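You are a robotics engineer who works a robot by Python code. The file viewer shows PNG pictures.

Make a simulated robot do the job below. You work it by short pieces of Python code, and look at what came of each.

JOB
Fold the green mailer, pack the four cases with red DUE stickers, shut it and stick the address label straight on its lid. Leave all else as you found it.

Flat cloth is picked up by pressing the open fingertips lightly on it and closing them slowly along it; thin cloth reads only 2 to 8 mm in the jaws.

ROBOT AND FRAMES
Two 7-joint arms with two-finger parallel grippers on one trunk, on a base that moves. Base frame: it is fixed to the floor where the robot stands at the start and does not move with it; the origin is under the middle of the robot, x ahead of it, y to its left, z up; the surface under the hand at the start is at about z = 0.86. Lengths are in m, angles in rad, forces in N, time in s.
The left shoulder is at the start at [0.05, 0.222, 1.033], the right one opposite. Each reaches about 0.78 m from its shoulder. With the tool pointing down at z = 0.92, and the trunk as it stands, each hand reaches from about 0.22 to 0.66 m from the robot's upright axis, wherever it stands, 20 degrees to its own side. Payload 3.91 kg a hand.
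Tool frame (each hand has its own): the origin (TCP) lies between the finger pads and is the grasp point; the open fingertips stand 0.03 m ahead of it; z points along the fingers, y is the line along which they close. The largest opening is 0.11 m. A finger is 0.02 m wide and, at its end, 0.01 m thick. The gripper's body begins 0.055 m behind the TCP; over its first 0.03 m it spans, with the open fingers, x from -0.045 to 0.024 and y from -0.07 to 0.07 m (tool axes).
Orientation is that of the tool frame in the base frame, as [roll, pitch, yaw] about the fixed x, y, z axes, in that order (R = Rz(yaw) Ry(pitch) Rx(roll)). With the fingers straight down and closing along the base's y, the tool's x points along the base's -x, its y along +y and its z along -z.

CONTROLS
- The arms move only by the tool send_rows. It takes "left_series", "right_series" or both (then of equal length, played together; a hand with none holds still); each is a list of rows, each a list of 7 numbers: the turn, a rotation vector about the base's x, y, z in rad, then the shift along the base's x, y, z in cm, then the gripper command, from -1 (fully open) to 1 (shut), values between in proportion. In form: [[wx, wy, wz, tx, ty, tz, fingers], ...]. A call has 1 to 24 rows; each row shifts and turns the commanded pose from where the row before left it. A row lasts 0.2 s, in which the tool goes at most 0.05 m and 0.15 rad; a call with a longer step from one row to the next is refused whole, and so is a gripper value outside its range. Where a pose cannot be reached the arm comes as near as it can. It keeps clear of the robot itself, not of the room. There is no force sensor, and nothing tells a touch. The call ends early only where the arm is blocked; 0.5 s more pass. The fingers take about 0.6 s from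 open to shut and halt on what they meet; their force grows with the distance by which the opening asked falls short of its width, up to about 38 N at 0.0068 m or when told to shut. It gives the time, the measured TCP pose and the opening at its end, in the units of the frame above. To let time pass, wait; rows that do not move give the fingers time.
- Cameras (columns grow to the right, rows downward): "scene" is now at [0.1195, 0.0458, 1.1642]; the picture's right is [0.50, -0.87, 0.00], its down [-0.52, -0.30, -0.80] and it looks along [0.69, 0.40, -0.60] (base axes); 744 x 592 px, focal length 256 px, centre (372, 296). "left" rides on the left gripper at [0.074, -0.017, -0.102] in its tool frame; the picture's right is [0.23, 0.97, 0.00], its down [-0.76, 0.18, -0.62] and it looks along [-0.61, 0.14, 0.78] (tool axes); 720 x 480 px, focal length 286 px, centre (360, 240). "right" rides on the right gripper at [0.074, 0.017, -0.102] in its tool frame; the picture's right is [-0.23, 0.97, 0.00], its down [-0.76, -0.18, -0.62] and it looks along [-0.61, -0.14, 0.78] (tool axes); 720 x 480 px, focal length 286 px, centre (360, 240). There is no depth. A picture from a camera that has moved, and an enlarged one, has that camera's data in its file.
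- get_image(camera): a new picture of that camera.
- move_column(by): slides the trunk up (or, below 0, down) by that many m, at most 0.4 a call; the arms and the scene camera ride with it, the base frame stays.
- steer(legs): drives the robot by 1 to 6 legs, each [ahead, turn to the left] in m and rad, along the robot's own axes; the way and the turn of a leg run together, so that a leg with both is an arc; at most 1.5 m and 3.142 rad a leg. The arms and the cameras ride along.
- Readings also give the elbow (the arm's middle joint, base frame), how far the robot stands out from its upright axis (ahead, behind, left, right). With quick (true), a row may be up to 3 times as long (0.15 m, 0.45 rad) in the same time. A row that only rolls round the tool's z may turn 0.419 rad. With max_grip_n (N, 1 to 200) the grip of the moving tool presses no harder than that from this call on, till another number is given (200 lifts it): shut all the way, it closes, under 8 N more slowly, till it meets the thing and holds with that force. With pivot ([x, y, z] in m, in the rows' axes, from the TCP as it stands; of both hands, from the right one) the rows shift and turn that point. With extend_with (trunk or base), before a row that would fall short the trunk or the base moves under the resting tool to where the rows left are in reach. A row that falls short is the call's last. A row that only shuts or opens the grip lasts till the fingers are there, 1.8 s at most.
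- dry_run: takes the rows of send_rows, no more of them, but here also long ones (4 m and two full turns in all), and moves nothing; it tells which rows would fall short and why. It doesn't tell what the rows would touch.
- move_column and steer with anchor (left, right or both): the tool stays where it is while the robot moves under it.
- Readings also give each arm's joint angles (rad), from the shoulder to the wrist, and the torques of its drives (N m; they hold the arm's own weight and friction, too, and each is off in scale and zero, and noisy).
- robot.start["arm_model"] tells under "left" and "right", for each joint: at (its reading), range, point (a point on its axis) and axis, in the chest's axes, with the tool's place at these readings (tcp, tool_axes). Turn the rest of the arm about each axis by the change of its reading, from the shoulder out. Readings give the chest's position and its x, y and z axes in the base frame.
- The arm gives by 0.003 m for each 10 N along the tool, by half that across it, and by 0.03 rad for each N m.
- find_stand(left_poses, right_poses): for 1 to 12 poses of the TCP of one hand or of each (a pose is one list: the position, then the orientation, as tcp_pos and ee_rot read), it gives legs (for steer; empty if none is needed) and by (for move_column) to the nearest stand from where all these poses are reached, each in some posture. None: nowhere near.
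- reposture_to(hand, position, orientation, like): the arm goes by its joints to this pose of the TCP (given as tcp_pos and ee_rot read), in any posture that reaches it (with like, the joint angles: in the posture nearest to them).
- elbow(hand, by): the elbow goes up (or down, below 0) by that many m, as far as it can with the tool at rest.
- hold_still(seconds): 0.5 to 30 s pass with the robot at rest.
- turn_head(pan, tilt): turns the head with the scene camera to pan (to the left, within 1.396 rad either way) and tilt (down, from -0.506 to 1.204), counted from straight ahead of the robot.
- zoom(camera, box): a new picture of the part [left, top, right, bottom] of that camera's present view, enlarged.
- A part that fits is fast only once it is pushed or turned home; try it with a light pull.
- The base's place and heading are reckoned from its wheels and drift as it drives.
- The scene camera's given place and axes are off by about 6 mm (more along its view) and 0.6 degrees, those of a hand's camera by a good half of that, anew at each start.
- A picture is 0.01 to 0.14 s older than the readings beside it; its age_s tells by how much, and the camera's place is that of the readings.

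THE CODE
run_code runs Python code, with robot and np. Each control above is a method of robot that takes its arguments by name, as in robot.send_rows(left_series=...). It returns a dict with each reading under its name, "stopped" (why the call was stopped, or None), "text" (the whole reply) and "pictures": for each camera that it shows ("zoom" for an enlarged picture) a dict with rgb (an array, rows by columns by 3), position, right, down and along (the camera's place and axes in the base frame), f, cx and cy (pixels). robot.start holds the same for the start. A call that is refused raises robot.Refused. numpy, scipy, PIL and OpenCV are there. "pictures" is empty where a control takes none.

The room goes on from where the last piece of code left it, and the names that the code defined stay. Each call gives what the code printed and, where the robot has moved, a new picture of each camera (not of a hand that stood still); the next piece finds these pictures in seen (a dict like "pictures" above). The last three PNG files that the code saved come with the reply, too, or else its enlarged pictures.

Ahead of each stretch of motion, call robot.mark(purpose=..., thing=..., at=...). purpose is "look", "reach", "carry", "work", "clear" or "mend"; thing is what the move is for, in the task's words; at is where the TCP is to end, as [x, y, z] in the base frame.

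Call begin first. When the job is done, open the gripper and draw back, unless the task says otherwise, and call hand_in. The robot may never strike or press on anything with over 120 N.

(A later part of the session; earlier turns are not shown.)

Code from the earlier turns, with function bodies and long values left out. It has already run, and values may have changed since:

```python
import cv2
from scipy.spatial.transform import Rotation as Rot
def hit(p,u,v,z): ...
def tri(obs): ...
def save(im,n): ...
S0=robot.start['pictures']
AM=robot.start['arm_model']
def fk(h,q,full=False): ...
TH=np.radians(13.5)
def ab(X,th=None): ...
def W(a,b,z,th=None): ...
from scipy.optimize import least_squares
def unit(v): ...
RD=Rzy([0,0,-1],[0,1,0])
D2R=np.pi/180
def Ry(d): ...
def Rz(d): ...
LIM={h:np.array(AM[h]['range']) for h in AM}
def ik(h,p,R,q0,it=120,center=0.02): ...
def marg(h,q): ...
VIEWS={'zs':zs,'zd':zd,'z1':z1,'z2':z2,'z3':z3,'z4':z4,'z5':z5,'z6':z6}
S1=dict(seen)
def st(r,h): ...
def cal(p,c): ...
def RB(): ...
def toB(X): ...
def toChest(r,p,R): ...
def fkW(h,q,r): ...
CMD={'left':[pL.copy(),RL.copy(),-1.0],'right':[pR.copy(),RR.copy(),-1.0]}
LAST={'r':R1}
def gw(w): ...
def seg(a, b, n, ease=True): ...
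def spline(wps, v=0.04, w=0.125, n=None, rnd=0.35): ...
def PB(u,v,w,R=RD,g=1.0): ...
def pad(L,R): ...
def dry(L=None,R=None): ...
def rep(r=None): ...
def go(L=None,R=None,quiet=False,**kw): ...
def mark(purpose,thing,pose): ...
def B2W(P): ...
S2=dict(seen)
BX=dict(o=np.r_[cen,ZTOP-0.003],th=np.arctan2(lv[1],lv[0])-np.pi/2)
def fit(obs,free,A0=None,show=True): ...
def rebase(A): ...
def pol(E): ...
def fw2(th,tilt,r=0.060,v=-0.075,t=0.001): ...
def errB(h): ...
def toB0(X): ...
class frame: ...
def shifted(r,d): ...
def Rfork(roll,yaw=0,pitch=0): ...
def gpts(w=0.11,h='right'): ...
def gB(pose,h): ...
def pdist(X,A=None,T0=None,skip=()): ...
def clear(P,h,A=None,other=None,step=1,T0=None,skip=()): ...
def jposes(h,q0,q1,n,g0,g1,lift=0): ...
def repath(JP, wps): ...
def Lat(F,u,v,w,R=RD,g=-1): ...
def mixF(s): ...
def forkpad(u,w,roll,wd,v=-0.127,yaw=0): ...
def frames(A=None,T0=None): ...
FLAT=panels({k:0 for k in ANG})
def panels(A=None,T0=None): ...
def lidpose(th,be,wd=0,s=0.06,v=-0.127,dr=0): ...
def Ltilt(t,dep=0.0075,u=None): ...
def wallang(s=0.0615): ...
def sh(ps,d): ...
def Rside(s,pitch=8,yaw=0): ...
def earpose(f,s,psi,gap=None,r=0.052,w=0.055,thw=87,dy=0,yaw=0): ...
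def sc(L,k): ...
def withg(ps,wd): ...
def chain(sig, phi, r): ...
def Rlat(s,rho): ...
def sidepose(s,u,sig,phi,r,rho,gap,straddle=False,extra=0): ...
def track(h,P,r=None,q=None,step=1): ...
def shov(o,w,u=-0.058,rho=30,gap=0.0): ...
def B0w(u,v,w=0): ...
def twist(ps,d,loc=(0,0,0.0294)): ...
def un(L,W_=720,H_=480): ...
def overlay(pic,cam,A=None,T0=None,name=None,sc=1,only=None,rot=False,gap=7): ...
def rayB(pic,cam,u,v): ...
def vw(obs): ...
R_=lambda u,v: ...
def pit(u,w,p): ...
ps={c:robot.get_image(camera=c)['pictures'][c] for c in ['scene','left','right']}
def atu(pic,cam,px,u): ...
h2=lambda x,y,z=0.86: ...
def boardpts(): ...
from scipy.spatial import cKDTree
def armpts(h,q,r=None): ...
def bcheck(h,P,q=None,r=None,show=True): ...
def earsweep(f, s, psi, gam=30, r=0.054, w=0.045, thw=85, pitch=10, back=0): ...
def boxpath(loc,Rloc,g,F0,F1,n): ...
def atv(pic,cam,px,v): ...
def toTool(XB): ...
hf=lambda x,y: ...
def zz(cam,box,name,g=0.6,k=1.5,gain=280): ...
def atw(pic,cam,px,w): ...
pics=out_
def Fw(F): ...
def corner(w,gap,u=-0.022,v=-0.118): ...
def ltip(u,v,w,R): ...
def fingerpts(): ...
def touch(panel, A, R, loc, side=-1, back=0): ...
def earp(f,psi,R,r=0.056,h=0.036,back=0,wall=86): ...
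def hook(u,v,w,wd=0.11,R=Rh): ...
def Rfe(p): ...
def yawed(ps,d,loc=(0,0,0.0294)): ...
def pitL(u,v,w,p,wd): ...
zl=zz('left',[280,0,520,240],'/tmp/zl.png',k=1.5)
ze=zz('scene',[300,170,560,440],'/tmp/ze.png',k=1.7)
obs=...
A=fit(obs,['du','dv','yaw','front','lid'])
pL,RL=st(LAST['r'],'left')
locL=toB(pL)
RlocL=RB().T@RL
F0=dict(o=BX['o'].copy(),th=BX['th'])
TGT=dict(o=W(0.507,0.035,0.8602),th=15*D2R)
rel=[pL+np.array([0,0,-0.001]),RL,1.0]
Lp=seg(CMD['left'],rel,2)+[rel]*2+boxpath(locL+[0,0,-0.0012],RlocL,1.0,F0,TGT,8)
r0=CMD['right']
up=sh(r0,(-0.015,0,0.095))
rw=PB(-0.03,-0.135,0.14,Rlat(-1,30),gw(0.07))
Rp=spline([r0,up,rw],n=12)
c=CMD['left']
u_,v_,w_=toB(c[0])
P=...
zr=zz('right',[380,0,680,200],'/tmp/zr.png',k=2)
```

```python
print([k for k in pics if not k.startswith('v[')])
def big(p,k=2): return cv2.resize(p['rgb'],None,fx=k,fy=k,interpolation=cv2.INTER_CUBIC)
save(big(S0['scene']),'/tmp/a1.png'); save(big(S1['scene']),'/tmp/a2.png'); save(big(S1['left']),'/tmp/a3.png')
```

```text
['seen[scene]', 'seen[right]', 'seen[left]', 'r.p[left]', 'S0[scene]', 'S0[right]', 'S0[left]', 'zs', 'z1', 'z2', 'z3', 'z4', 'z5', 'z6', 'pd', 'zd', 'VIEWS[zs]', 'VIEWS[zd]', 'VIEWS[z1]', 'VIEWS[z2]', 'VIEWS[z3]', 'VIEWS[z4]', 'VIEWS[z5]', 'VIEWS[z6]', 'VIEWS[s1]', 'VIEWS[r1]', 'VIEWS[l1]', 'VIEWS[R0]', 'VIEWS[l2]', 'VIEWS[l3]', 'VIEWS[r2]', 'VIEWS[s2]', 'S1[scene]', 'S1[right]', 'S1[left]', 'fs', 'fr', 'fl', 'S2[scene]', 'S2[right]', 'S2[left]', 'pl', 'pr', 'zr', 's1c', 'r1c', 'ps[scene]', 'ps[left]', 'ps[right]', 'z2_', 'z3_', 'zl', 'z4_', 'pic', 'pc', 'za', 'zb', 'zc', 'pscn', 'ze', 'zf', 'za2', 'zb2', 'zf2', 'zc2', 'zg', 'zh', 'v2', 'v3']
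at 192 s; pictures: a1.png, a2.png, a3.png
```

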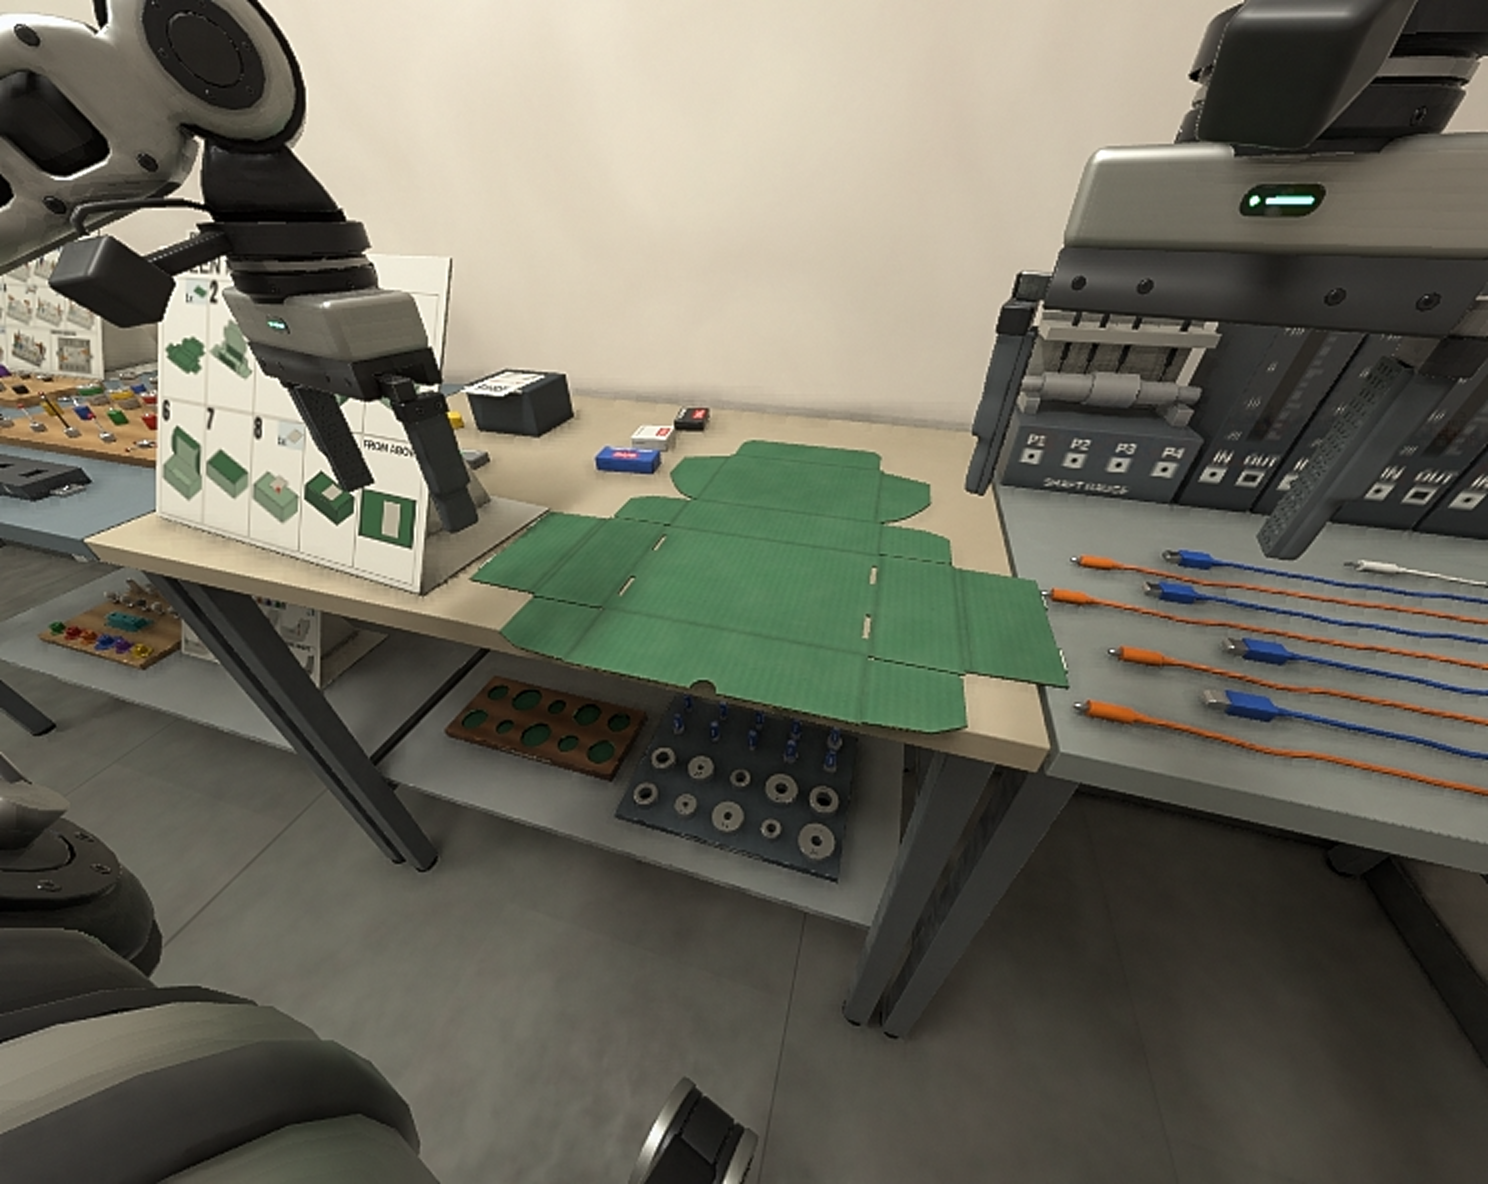

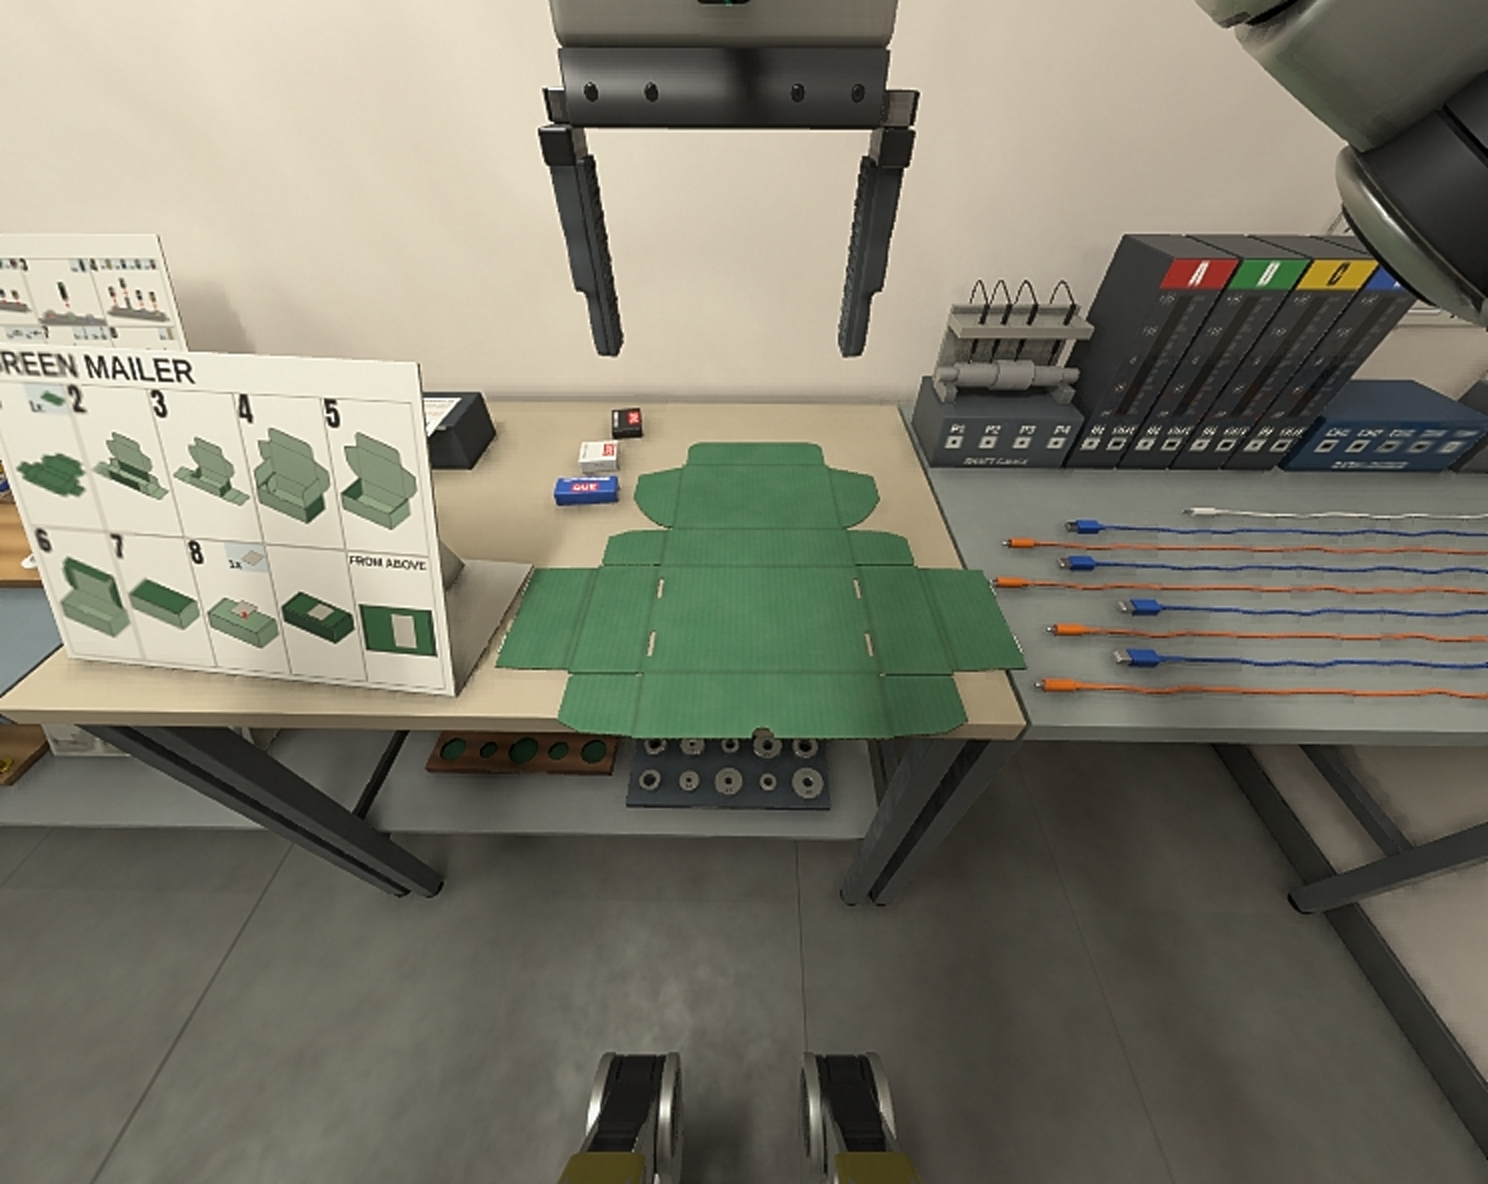

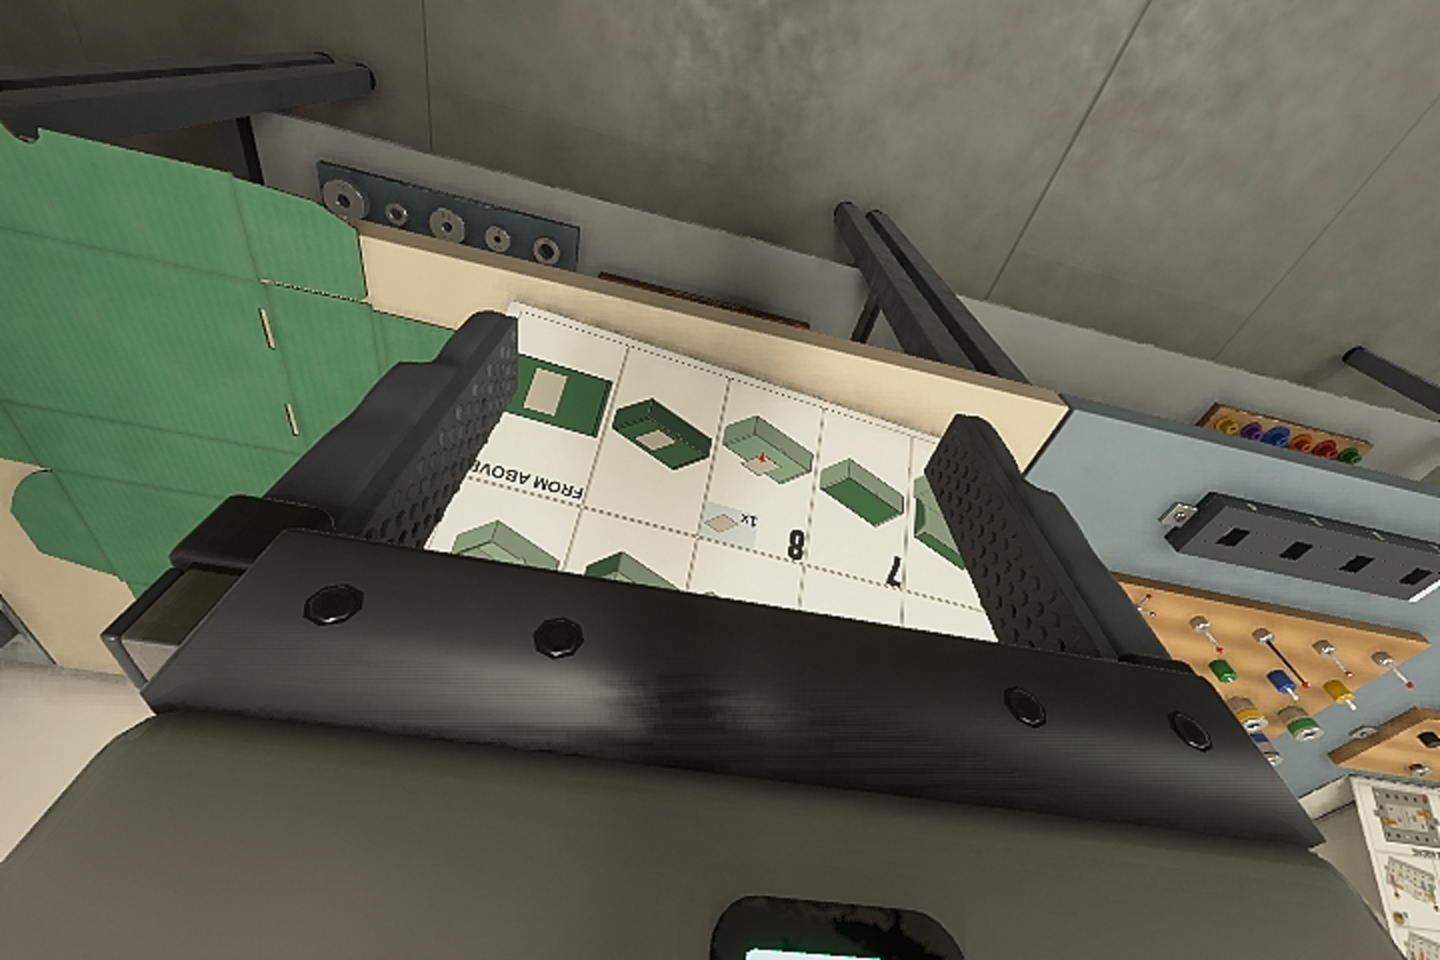

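```python
s0=cal(S0['scene'],'scene'); s1=cal(S1['scene'],'scene'); pn=cal(ps['scene'],'scene')
def T2(L): 
    r=tri([(p,*hf(x,y)) for p,x,y in L]); return r
for n,L in [('board top R',[(s0,452,258),(s1,420,362)]),('printer top back R',[(s0,565,373),(s1,481,392),(pn,468,411)]),('printer bottom front R',[(s0,537,436),(s1,473,469),(pn,457,493)]),('printer bottom back R',[(s0,574,416),(s1,496,434),(pn,484,453)])]:
    r=T2(L); X=r[0] if isinstance(r,tuple) else r; print(n,np.round(ab(X),3),r[1] if isinstance(r,tuple) else '')
for n,p,px,z in [('board foot L',s1,(68,658),0.862),('board foot R',s1,(456,696),0.862),('printer FL bottom',s0,(475,430),0.86),('yellow right end',s0,(463,427),0.86),('grey',s0,(487,462),0.86),('table FL',s1,(0,712),0.86),('table back R',s1,(898,404),0.86)]:
    print(n,np.round(ab(hit(p,*hf(*px),z)),3))
save(big(S2['left']),'/tmp/a1.png'); save(big(VIEWS['zs']),'/tmp/a2.png'); save(big(S0['left']),'/tmp/a3.png')
```

```text
board top R [0.576 0.416 1.125] [array([-0.8,  0.6]), array([ 0.8, -0.7])]
printer top back R [0.931 0.575 0.933] [array([-1.5,  0.8]), array([ 0.9, -0.3]), array([ 0.7, -0.8])]
printer bottom front R [0.816 0.569 0.865] [array([-1.3,  0.5]), array([ 0.3, -0.1]), array([ 1. , -0.8])]
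printer bottom back R [0.94  0.581 0.856] [array([-1.7,  0.9]), array([ 0.8, -0.5]), array([ 0.9, -0.7])]
board foot L [0.453 0.853 0.862]
board foot R [0.421 0.428 0.862]
printer FL bottom [0.828 0.694 0.86 ]
yellow right end [0.834 0.724 0.86 ]
grey [0.719 0.584 0.86 ]
table FL [0.389 0.861 0.86 ]
table back R [ 1.065 -0.118  0.86 ]
at 192 s; pictures: a1.png, a2.png, a3.png
```

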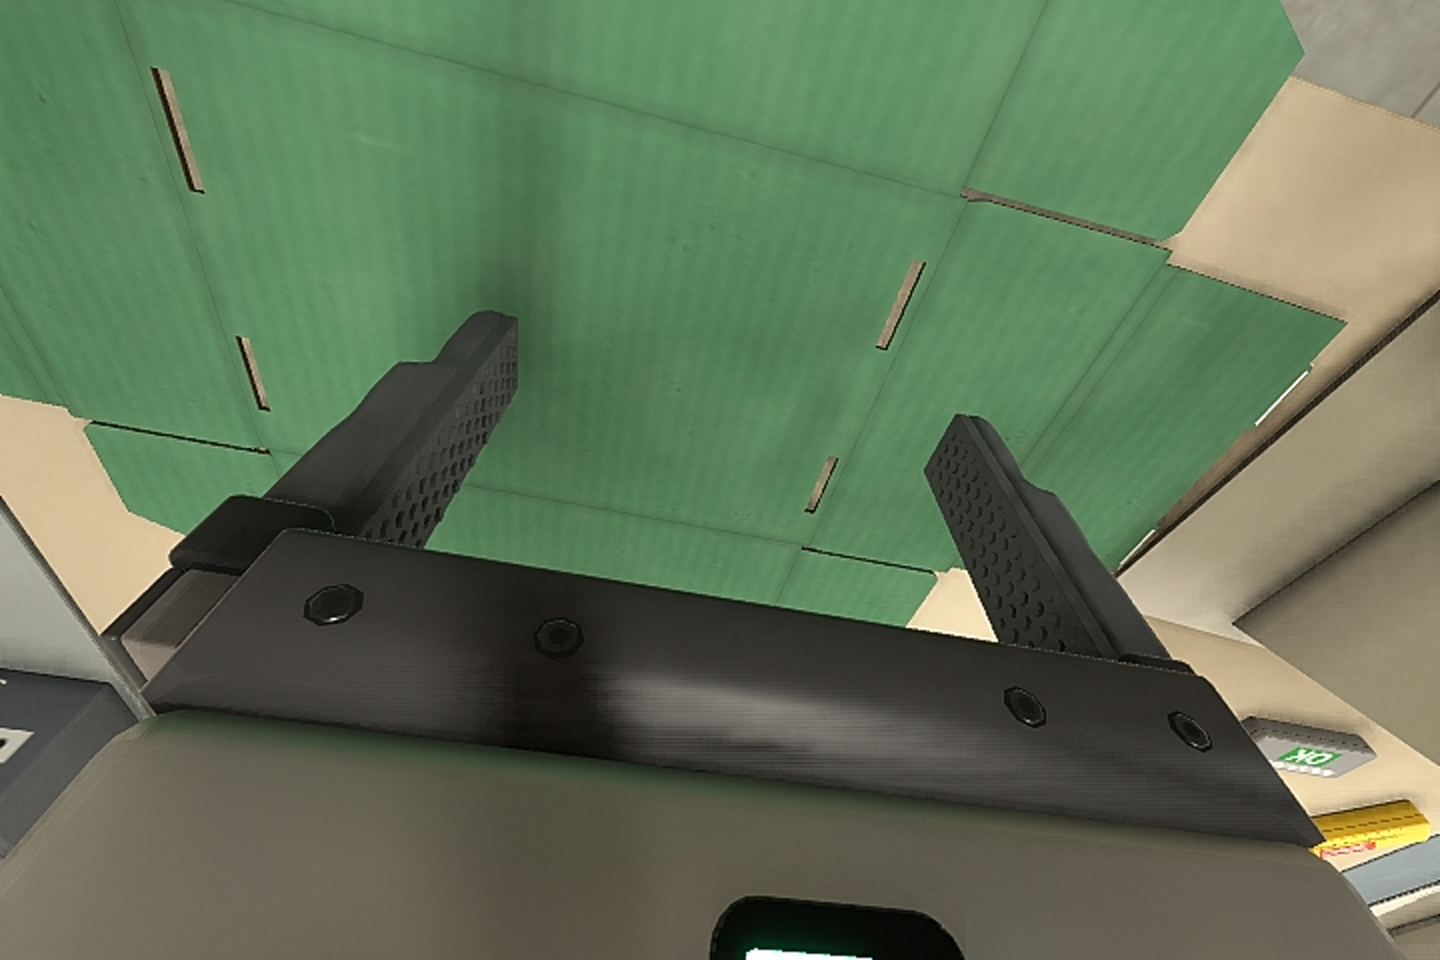

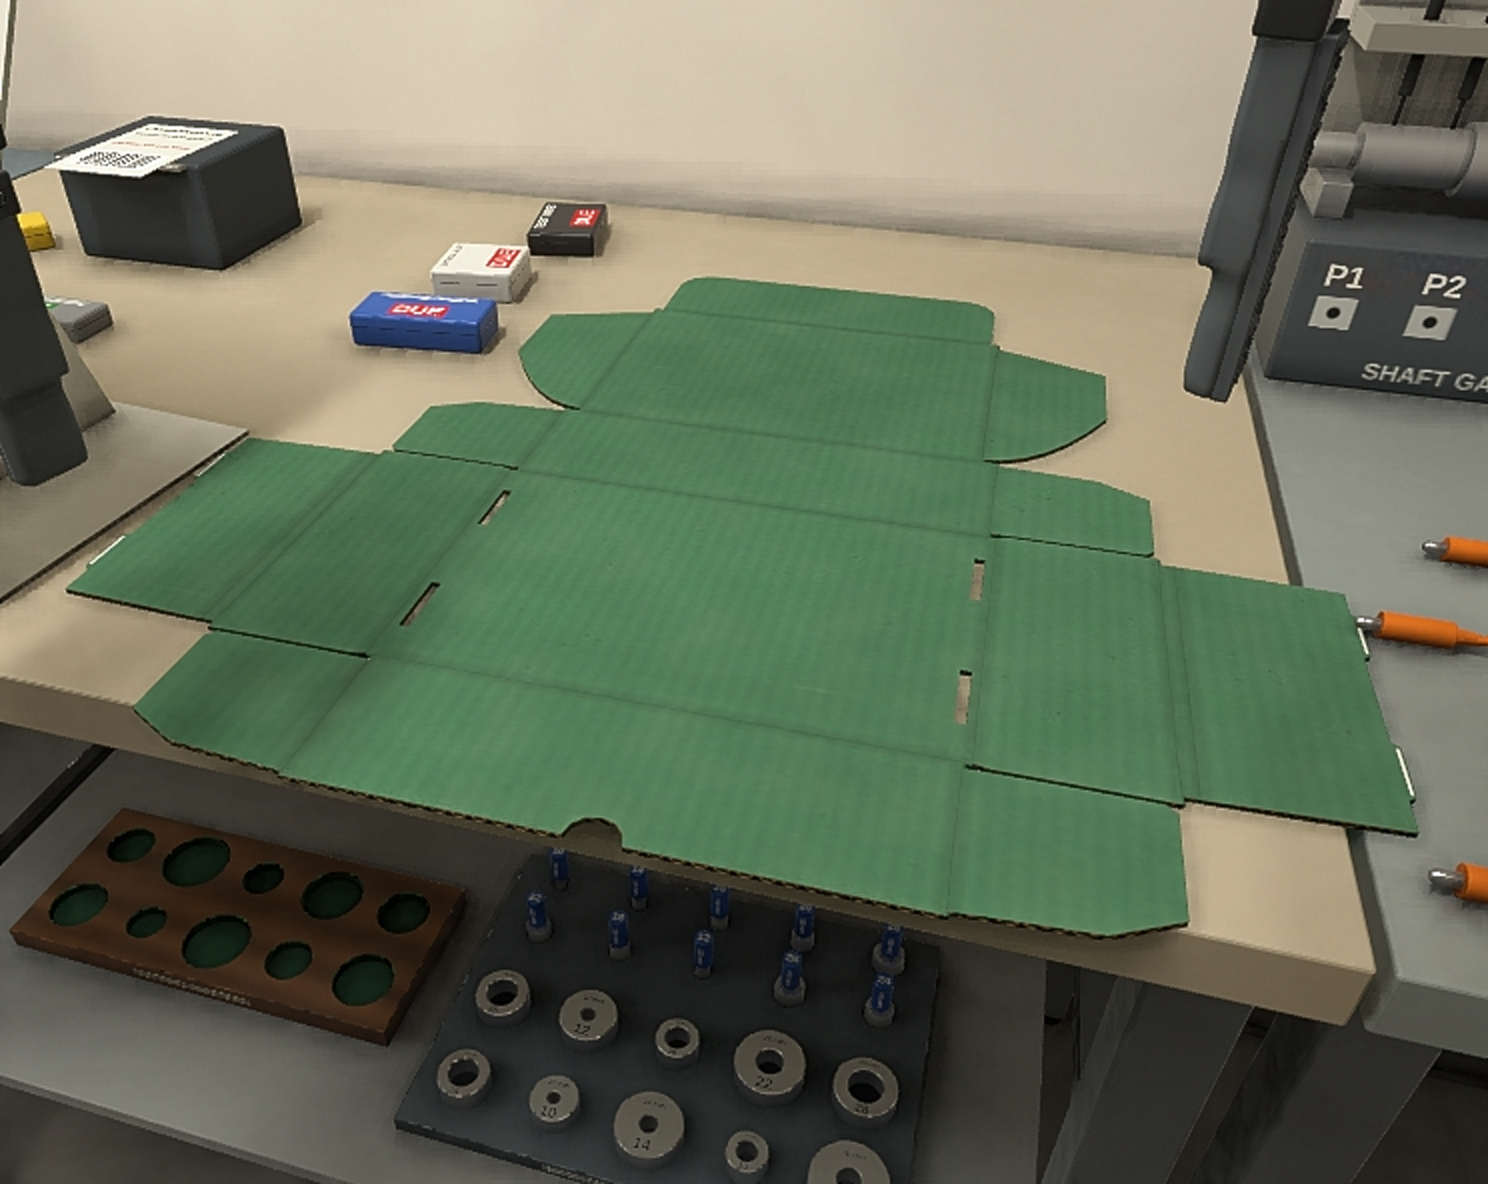

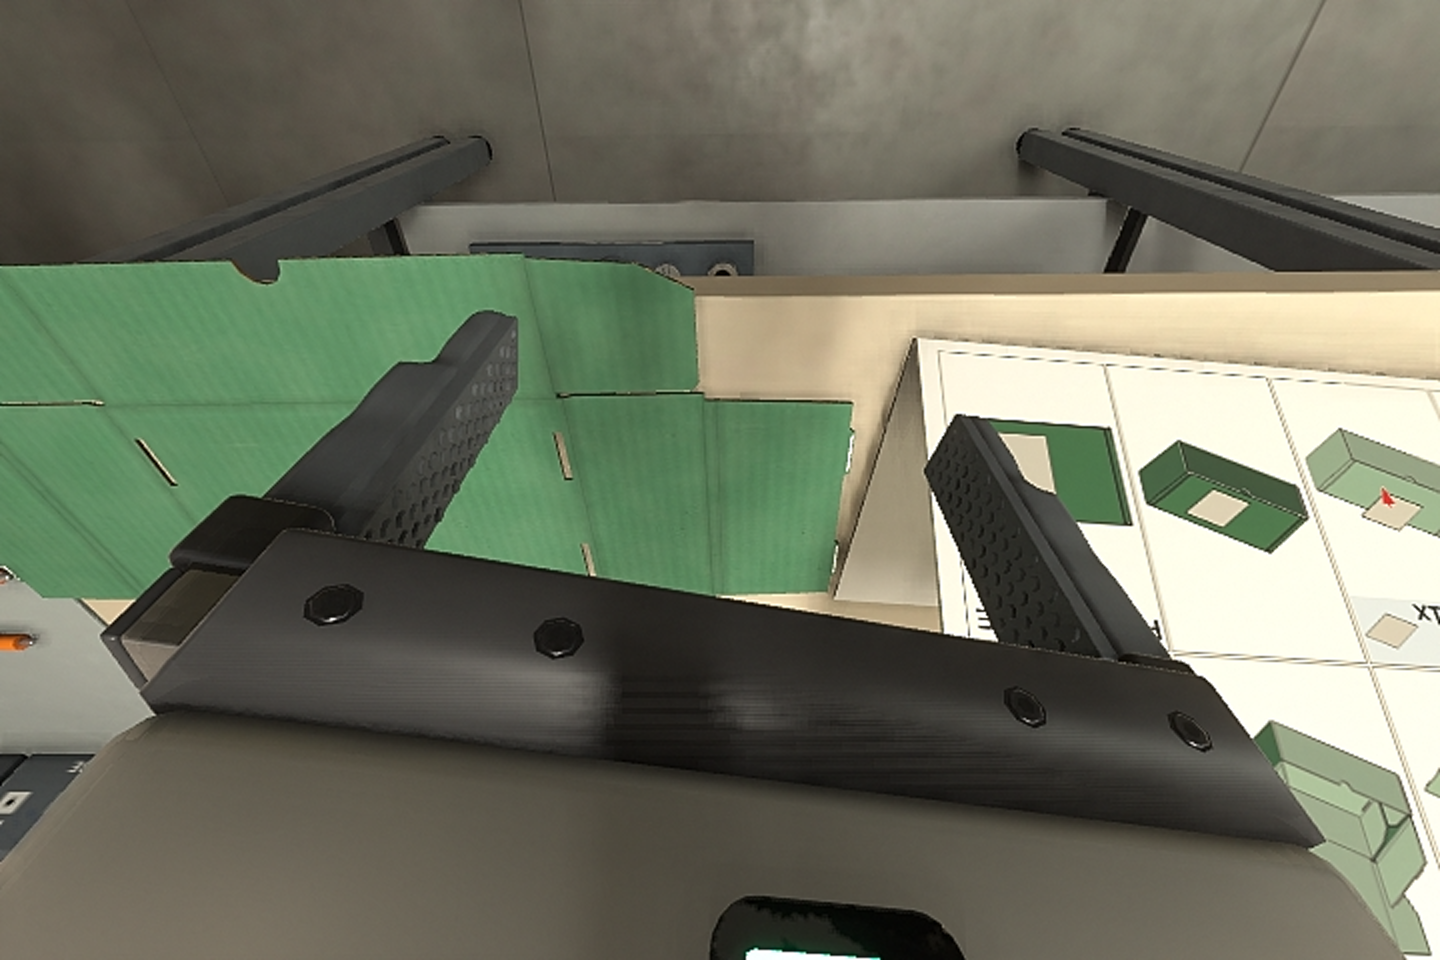

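```python
sl=cal(S2['left'],'left')
for n,px,z in [('yellow left end front bottom',(1412,800),0.86),('yellow left end front top',(1428,824),0.88),('yellow left end back top',(1432,838),0.88),('grey left front bottom',(1358,735),0.86),('grey right front bottom',(1248,717),0.86)]:
    print(n,np.round(ab(hit(sl,*hf(*px),z)),3))
print(LIM['right'].T); print(np.round(AM['right']['point'],3),AM['right']['tcp'])
def stand(a,b,hd,z=1.238):
    th=TH+hd*D2R; return {'chest position':list(W(a,b,z)),'chest axes':Rz(th/D2R).T.tolist()}
def PT(a,b,w,R=RD,g=1.0): return [W(a,b,0.86+w),Rz(TH/D2R)@R,g]
def boardpts():
    P=[]
    for b in np.arange(0.425,0.865,0.01):
        a0=0.42+(b-0.43)*0.05
        for s in np.linspace(0,1,32): P.append(W(a0+0.158*s,b+0.012*(1-s),0.86+0.267*s))
    return np.array(P)
BP=cKDTree(boardpts())
def lidpts(A=None):
    P=[]; Fr=frames(A)
    for n in('lid','tuck','fL','fR','front','sL','sR','back'):
        poly=FLAT[n][:,:2]; lo,hi=poly.min(0),poly.max(0)
        for x in np.linspace(lo[0],hi[0],int((hi[0]-lo[0])/0.008)+2):
            for y in np.linspace(lo[1],hi[1],int((hi[1]-lo[1])/0.008)+2):
                if cv2.pointPolygonTest((poly*1000).astype(np.float32),(x*1000,y*1000),True)>-0.5: P.append((Fr[n]@np.r_[x,y,0.0015,1])[:3])
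    return B2W(np.array(P))
LPT=cKDTree(lidpts())
def armclear(h,q,r):
    X=armpts(h,q,r); return BP.query(X)[0].min()-0.055,LPT.query(X)[0].min()-0.055
def sols(h,ps_,r,n=30,name='',show=4):
    rng=np.random.default_rng(1); out=[]; pc,Rc=toChest(r,ps_[0],ps_[1]); lo,hi=LIM[h].T
    for k in range(n):
        q0=lo+(hi-lo)*rng.uniform(0.15,0.85,7); q,ep,er=ik(h,pc,Rc,q0,it=60,center=0.02)
        if ep<0.002 and er<0.02 and not any(np.abs(q-o).max()<0.45 for o in out): out.append(q)
    out.sort(key=lambda q:-min(marg(h,q),0.4)-3*min(min(armclear(h,q,r)),0.08))
    for q in out[:show]: print('%-8s'%name,np.round(q,2),'m %.2f'%marg(h,q),'elbow',np.round(ab(fkW(h,q,r)[2][3])-[0,0,0.86],2),'clr %.3f %.3f'%armclear(h,q,r))
    if not out: print(name,'none')
    return out
r=stand(0.21,0.42,68); print('shoulder',np.round(ab(fkW('right',np.zeros(7),r)[2][1]),3))
sols('right',PT(0.85,0.775,0.03,Rz(0)@RD),r,name='yel0'); sols('right',PT(0.85,0.775,0.03,Rz(90)@Rz(-45)@Ry(-15)@Rz(45)@RD),r,name='yel90')
sols('right',PT(0.77,0.42,0.03,Rz(-90)@RD),r,name='blue-90'); sols('right',PT(0.97,0.36,0.03,RD),r,name='black')
sols('right',PT(0.49,0.035,0.035,RD),r,name='box0'); sols('right',PT(0.49,0.035,0.035,Rz(-90)@RD),r,name='box-90');
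```

```text
yellow left end front bottom [0.751 0.804 0.86 ]
yellow left end front top [0.747 0.79  0.88 ]
yellow left end back top [0.766 0.818 0.88 ]
grey left front bottom [0.685 0.675 0.86 ]
grey right front bottom [0.686 0.587 0.86 ]
[[-1.1519 -0.4014 -2.5656  0.0349 -2.8623 -2.0071 -3.002 ]
 [ 2.9671  2.5656  2.5656  2.5133  2.8623  2.0071  3.002 ]]
[[ 0.05  -0.158  0.   ]
 [ 0.05  -0.222  0.   ]
 [ 0.134 -0.234  0.029]
 [ 0.329 -0.244  0.103]
 [ 0.365 -0.169  0.147]
 [ 0.403  0.004  0.231]
 [ 0.403  0.004  0.176]] [0.4032, 0.004, 0.0408]
shoulder [0.435 0.383 1.238]
yel0 none
yel90    [ 1.22  0.84 -1.54  0.88  1.41 -1.01 -0.29] m 0.84 elbow [0.7  0.49 0.31] clr 0.015 0.210
yel90    [1.4  0.01 1.93 0.88 1.62 0.96 1.78] m 0.41 elbow [0.56 0.65 0.32] clr -0.013 0.238
yel90    [ 0.82  0.65 -0.48  0.88  0.7  -1.33 -0.48] m 0.68 elbow [0.67 0.49 0.23] clr -0.034 0.196
yel90    [ 0.82  0.23  0.48  0.88 -0.17 -1.44 -0.91] m 0.56 elbow [0.59 0.56 0.2 ] clr -0.044 0.223
blue-90  [ 1.22  1.87 -1.89  1.9  -1.7   0.92 -0.33] m 0.61 elbow [0.68 0.21 0.4 ] clr 0.110 0.095
blue-90  [ 0.13  1.91 -1.09  1.9  -1.47  0.58 -0.32] m 0.61 elbow [0.7  0.27 0.46] clr 0.112 0.170
blue-90  [-0.5   2.11 -0.76  1.9  -0.98  0.26 -0.6 ] m 0.45 elbow [0.71 0.36 0.5 ] clr 0.111 0.211
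blue-90  [-0.65  2.21 -0.73  1.9  -0.43  0.17 -1.07] m 0.36 elbow [0.71 0.39 0.5 ] clr 0.110 0.216
black    [ 0.71  1.5  -1.41  0.76  2.08 -1.07  0.31] m 0.73 elbow [0.72 0.3  0.35] clr 0.073 0.143
black    [ 0.32  1.49 -0.94  0.76  2.   -1.1   0.32] m 0.73 elbow [0.72 0.29 0.34] clr 0.072 0.137
black    [ 0.02  1.06  0.54  0.76  0.83 -1.54  0.25] m 0.47 elbow [0.69 0.3  0.24] clr 0.039 0.077
black    [-0.14  1.4  -0.2   0.76 -1.43  1.21 -2.78] m 0.22 elbow [0.71 0.28 0.32] clr 0.068 0.118
box0     [1.75 1.75 1.9  1.85 1.75 1.1  0.68] m 0.66 elbow [0.68 0.21 0.36] clr 0.103 -0.041
box0     [ 1.89  1.75  1.74  1.85 -1.37 -1.13 -2.46] m 0.54 elbow [0.68 0.21 0.35] clr 0.101 -0.045
box0     [2.19 1.75 1.4  1.85 1.81 1.18 0.69] m 0.66 elbow [0.68 0.22 0.34] clr 0.096 -0.049
box0     [-0.7   1.38 -2.02  1.85 -1.31 -1.23 -2.43] m 0.45 elbow [0.68 0.22 0.33] clr 0.091 -0.049
box-90   [ 1.76  1.75  1.89  1.85 -1.38 -1.1  -0.89] m 0.66 elbow [0.68 0.21 0.36] clr 0.103 -0.042
box-90   [2.   1.74 1.62 1.85 1.78 1.14 2.26] m 0.66 elbow [0.68 0.21 0.35] clr 0.100 -0.047
box-90   [ 2.18  1.75  1.41  1.85 -1.34 -1.18 -0.88] m 0.66 elbow [0.68 0.22 0.34] clr 0.097 -0.049
box-90   [-0.73  1.38 -1.99  1.85 -1.31 -1.22 -0.87] m 0.43 elbow [0.68 0.22 0.33] clr 0.092 -0.049
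at 192 s; pictures: none, as the robot has not moved
```

```python
def swiv(h,q):
    P=fk(h,q,True)[2]; S,E,Wr=P[1],P[3],P[5]; n=unit(Wr-S); dn=unit(np.array([0,0,-1.])-n*(n@[0,0,-1.])); o=np.cross(n,dn)*(-1 if h=='right' else 1)
    e=E-S; return np.degrees(np.arctan2(e@o,e@dn))   # 0 down, 90 outward, 180 up
def iks(h,p,R,q0,sw):
    q0=np.clip(q0,LIM[h][:,0]+1e-3,LIM[h][:,1]-1e-3)
    def f(q):
        pos,Rt=fk(h,q); return np.r_[pos-p,0.3*Rot.from_matrix(R@Rt.T).as_rotvec(),0.0005*((swiv(h,q)-sw+180)%360-180)]
    s=least_squares(f,q0,bounds=(LIM[h][:,0],LIM[h][:,1]),max_nfev=40); return s.x,np.linalg.norm(s.fun[:6])
for h in('left','right'): print(h,swiv(h,np.array(LAST['r'][h+'_joint angles'])))
for q in([1.16,0.76,-1.46,2.,-2.1,1.43,-2.08],[1.09,1.3,-1.19,2.44,-1.86,1.5,-0.66],[1.02,0.71,-1.3,1.99,-1.62,1.73,-1.84],[1.18,0.88,-1.36,1.82,-1.6,1.8,-2.42]): print(round(swiv('right',np.array(q))),end=' ')
for q in([1.03,1.01,-1.47,1.99,1.01,-0.47,1.76],[0.84,0.62,-1.38,2.1,0.47,-0.9,2.21],[1.58,0.6,-1.61,2.18,1.48,-1.18,1.79],[1.4,0.94,-1.33,2.29,1.48,-0.99,1.7],[1.19,1.25,-1.78,2.27,1.37,-0.76,1.01]): print(round(swiv('left',np.array(q))),end=' ')
print()
def scan(h,ps_,r,q0,name,sws=(80,105,130,155)):
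    pc,Rc=toChest(r,ps_[0],ps_[1]); q=np.array(q0,float)
    for sw in sws:
        q,e=iks(h,pc,Rc,q,sw)
        print('%-7s sw %d/%d'%(name,sw,swiv(h,q)),np.round(q,2),'m %.2f e %.3f'%(marg(h,q),e),'elb',np.round(ab(fkW(h,q,r)[2][3])-[0,0,0.86],2),'clr %.3f %.3f'%armclear(h,q,r))
qA=[1.16,0.9,-1.46,1.5,-1.7,1.3,-1.5]
def tilt(az,t): return Rz(az)@Ry(-t)@Rz(-az)
for st_ in[(0.22,0.51,30)]:
    r=stand(*st_); print(st_,'shoulder',np.round(ab(fkW('right',np.zeros(7),r)[2][1]),3))
    scan('right',PT(0.79,0.765,0.03,tilt(45,15)@Rz(-45)@RD),r,qA,'yellow'); scan('right',PT(0.77,0.42,0.03,Rz(-90)@RD),r,qA,'blue')
    scan('right',PT(0.97,0.36,0.03,tilt(0,20)@RD),r,qA,'black'); scan('right',PT(0.49,0.035,0.035,RD),r,qA,'box0'); scan('right',PT(0.49,0.035,0.035,Rz(-90)@RD),r,qA,'box-90')
```

```text
left 91.67410244176651
right 83.17487754870659
81 85 73 82 88 67 91 82 99 
(0.22, 0.51, 30) shoulder [0.374 0.343 1.238]
yellow  sw 80/79 [ 1.24  0.06 -1.48  0.65 -1.93  1.1  -1.19] m 0.46 e 0.000 elb [0.62 0.49 0.28] clr -0.026 0.202
yellow  sw 105/104 [ 1.37  0.04 -1.9   0.65 -1.53  0.96 -1.17] m 0.44 e 0.000 elb [0.62 0.49 0.31] clr 0.001 0.213
yellow  sw 130/129 [ 1.49 -0.03 -2.32  0.65 -1.08  0.83 -1.22] m 0.25 e 0.000 elb [0.62 0.51 0.34] clr 0.023 0.227
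yellow  sw 155/145 [ 1.54 -0.09 -2.57  0.65 -0.79  0.76 -1.29] m 0.00 e 0.000 elb [0.61 0.52 0.35] clr 0.025 0.235
blue    sw 80/80 [ 0.75  1.04 -0.99  1.62 -1.96  1.44 -0.56] m 0.57 e 0.000 elb [0.6  0.19 0.26] clr 0.107 -0.011
blue    sw 105/104 [ 1.39  1.09 -1.86  1.62 -1.69  1.13 -0.48] m 0.71 e 0.000 elb [0.63 0.2  0.34] clr 0.112 0.033
blue    sw 130/129 [ 1.85  0.9  -2.55  1.62 -1.38  0.81 -0.49] m 0.01 e 0.000 elb [0.65 0.24 0.42] clr 0.112 0.116
blue    sw 155/130 [ 1.85  0.89 -2.57  1.61 -1.37  0.8  -0.5 ] m 0.00 e 0.001 elb [0.65 0.25 0.42] clr 0.112 0.118
black   sw 80/80 [ 1.04  0.82 -1.13  0.78 -2.02  1.04 -2.65] m 0.35 e 0.000 elb [0.64 0.26 0.28] clr 0.092 0.048
black   sw 105/104 [ 1.28  0.84 -1.71  0.77 -1.64  0.88 -2.6 ] m 0.40 e 0.000 elb [0.65 0.26 0.31] clr 0.099 0.081
black   sw 130/129 [ 1.49  0.78 -2.27  0.77 -1.22  0.71 -2.63] m 0.30 e 0.000 elb [0.66 0.28 0.35] clr 0.100 0.112
black   sw 155/144 [ 1.58  0.7  -2.57  0.77 -0.91  0.63 -2.71] m 0.00 e 0.001 elb [0.67 0.3  0.36] clr 0.096 0.132
box0    sw 80/125 [ 1.34  2.47 -2.16  2.01 -1.8   0.84 -3.  ] m 0.00 e 0.021 elb [0.28 0.06 0.42] clr 0.191 0.049
box0    sw 105/132 [ 1.23  2.42 -2.16  2.   -1.74  0.73 -3.  ] m 0.00 e 0.018 elb [0.3  0.06 0.44] clr 0.191 0.051
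box0    sw 130/142 [ 1.07  2.35 -2.15  2.   -1.66  0.59 -3.  ] m 0.00 e 0.015 elb [0.33 0.06 0.46] clr 0.191 0.052
box0    sw 155/153 [ 0.87  2.27 -2.11  1.99 -1.56  0.41 -3.  ] m 0.00 e 0.014 elb [0.37 0.06 0.49] clr 0.191 0.054
box-90  sw 80/112 [ 1.52  2.57 -2.13  1.94 -1.76  1.02 -1.63] m 0.00 e 0.005 elb [0.25 0.07 0.38] clr 0.191 0.049
box-90  sw 105/114 [ 1.5   2.57 -2.13  1.94 -1.75  0.99 -1.63] m 0.00 e 0.001 elb [0.25 0.07 0.39] clr 0.191 0.053
box-90  sw 130/129 [ 1.27  2.45 -2.15  1.95 -1.62  0.77 -1.6 ] m 0.11 e 0.000 elb [0.29 0.06 0.43] clr 0.191 0.054
box-90  sw 155/154 [ 0.84  2.26 -2.1   1.95 -1.33  0.41 -1.66] m 0.30 e 0.000 elb [0.37 0.07 0.49] clr 0.191 0.054
at 192 s; pictures: none, as the robot has not moved
```

```python
def PR(x,y,w,R=RD,g=-1.0,r=None):
    r=r or LAST['r']; X,Y,th=r['robot x, y, heading']; Rr=Rz(th/D2R); return [np.array([X,Y,0])+Rr@np.array([x,y,0.86+w]),Rr@R,g]
c=CMD['left']; u_,v_,w_=toB(c[0])
a=withg(c,0.022); b=PB(u_,0.1195,0.052,Ry(22)@RD,gw(0.028)); c2=PB(-0.028,0.122,0.125,Ry(8)@RD,gw(0.03))
HL=PR(0.385,0.20,0.305,Ry(-27)@RD,gw(0.06)); HR=PR(0.40,-0.21,0.305,Ry(-24)@RD,gw(0.09))
Lp=[a,a]+spline([a,b,c2,HL],v=0.04)
Rp=spline([CMD['right'],HR],v=0.04)
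clear(Lp,'left',step=2,skip=('base',)); clear(Rp,'right',step=2); bcheck('left',Lp); ql=track('left',Lp,step=20); qr=track('right',Rp,step=20)
for h,q in(('left',ql),('right',qr)):
    p,R,P=fkW(h,q,LAST['r']); X,Y,th=LAST['r']['robot x, y, heading']; print(h,'sw',swiv(h,q),'elbow robot',np.round((P[3]-[X,Y,0.86])@Rz(th/D2R),2),'wrist',np.round((P[5]-[X,Y,0.86])@Rz(th/D2R),2))
r=dry(Lp,Rp)
```

```text
0 [-0.019  0.121  0.025] minw -0.006 (0.0, 'eBL', array([0.028, 0.121, 0.063])) 
2 [-0.019  0.12   0.05 ] minw 0.019 (0.0, 'tuck', array([0.094, 0.088, 0.242])) 
4 [-0.026  0.123  0.111] minw 0.080 (0.008, 'iL', array([-0.022,  0.108,  0.08 ])) 
6 [-0.03   0.166  0.166] minw 0.137 (0.063, 'tL', array([-0.04 ,  0.139,  0.137])) 
8 [-0.033  0.222  0.217] minw 0.186 (0.107, 'fL', array([-0.018,  0.19 ,  0.19 ])) 
10 [-0.036  0.274  0.265] minw 0.234 (0.128, 'fL', array([-0.016,  0.238,  0.24 ])) 
12 [-0.038  0.317  0.305] minw 0.274 (0.167, 'fL', array([-0.015,  0.278,  0.283])) 
0 [-0.029 -0.129  0.164] minw 0.117 (0.052, 'sR', array([-0.036, -0.149,  0.121])) 
2 [-0.025 -0.114  0.222] minw 0.180 (0.089, 'tuck', array([ 0.007, -0.108,  0.289])) 
4 [-0.021 -0.099  0.281] minw 0.246 (0.096, 'tuck', array([-0.002, -0.054,  0.26 ])) 
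hand-board 0.098 arm-board 0.085 marg 0.29 maxerr 0.0000 [ 2.1   1.02 -1.56  2.23  1.64 -1.6   1.21]
0 [ 1.35  0.14 -1.68  1.18  1.83 -1.61  1.03] m 0.40 e 0.000 0.00
12 [ 2.1   1.02 -1.56  2.23  1.64 -1.6   1.21] m 0.29 e 0.000 0.00
0 [ 1.21  1.25 -1.11  2.01 -1.33  1.38 -2.42] m 0.51 e 0.000 0.00
5 [ 2.05  0.99 -1.53  2.13 -1.49  1.63 -2.  ] m 0.38 e 0.000 0.00
left sw 92.03629036782912 elbow robot [0.2  0.46 0.41] wrist [0.3  0.2  0.47]
right sw 90.16708242027609 elbow robot [ 0.2  -0.46  0.41] wrist [ 0.32 -0.21  0.48]
every row is in reach
at 192 s; pictures: scene
```

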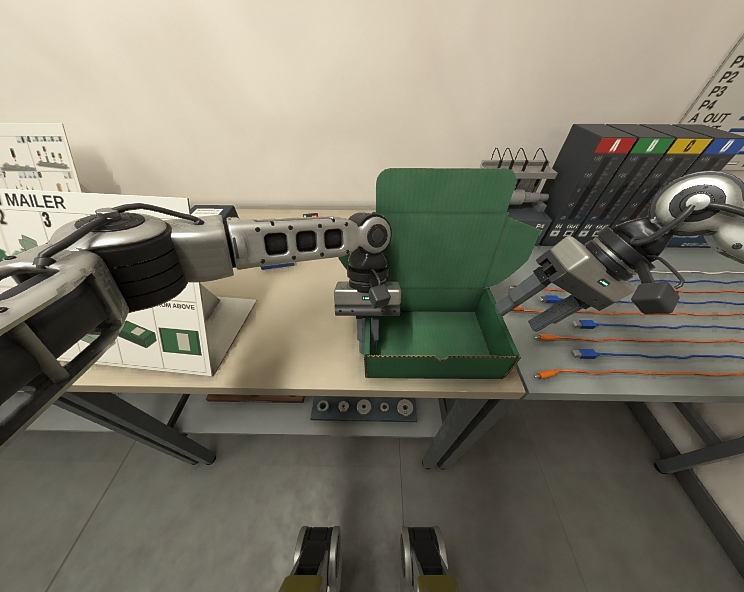

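```python
mark('clear','left inner wall of the mailer',c2)
go([a,a]+spline([a,b,c2],v=0.03),None,max_grip_n=200)
za=zz('right',[465,30,535,175],'/tmp/za.png',k=2,g=0.5,gain=330)
ze=zz('scene',[350,270,530,390],'/tmp/ze.png',k=2)
```

```text
l B [-0.0283  0.1217  0.1267] err mm [-0.3 -0.3  1.7] rot [ 0.003  0.004 -0.002] w 0.0354 q [ 1.61  0.27 -1.65  1.63  1.74 -1.53  1.34] tq [10.77, 0.11, 10.35, 0.25, 0.33, 0.02, 0.04]
r B [-0.028  -0.1343  0.1404] err mm [2.  0.7 0.4] rot [-0.002  0.001 -0.001] w 0.0701 q [ 1.14  1.27 -1.13  1.95 -1.26  1.33 -2.52] tq [9.08, 2.95, 5.44, 0.89, 0.39, -0.28, -0.1]
at 195 s; pictures: scene, left, za.png, ze.png
```

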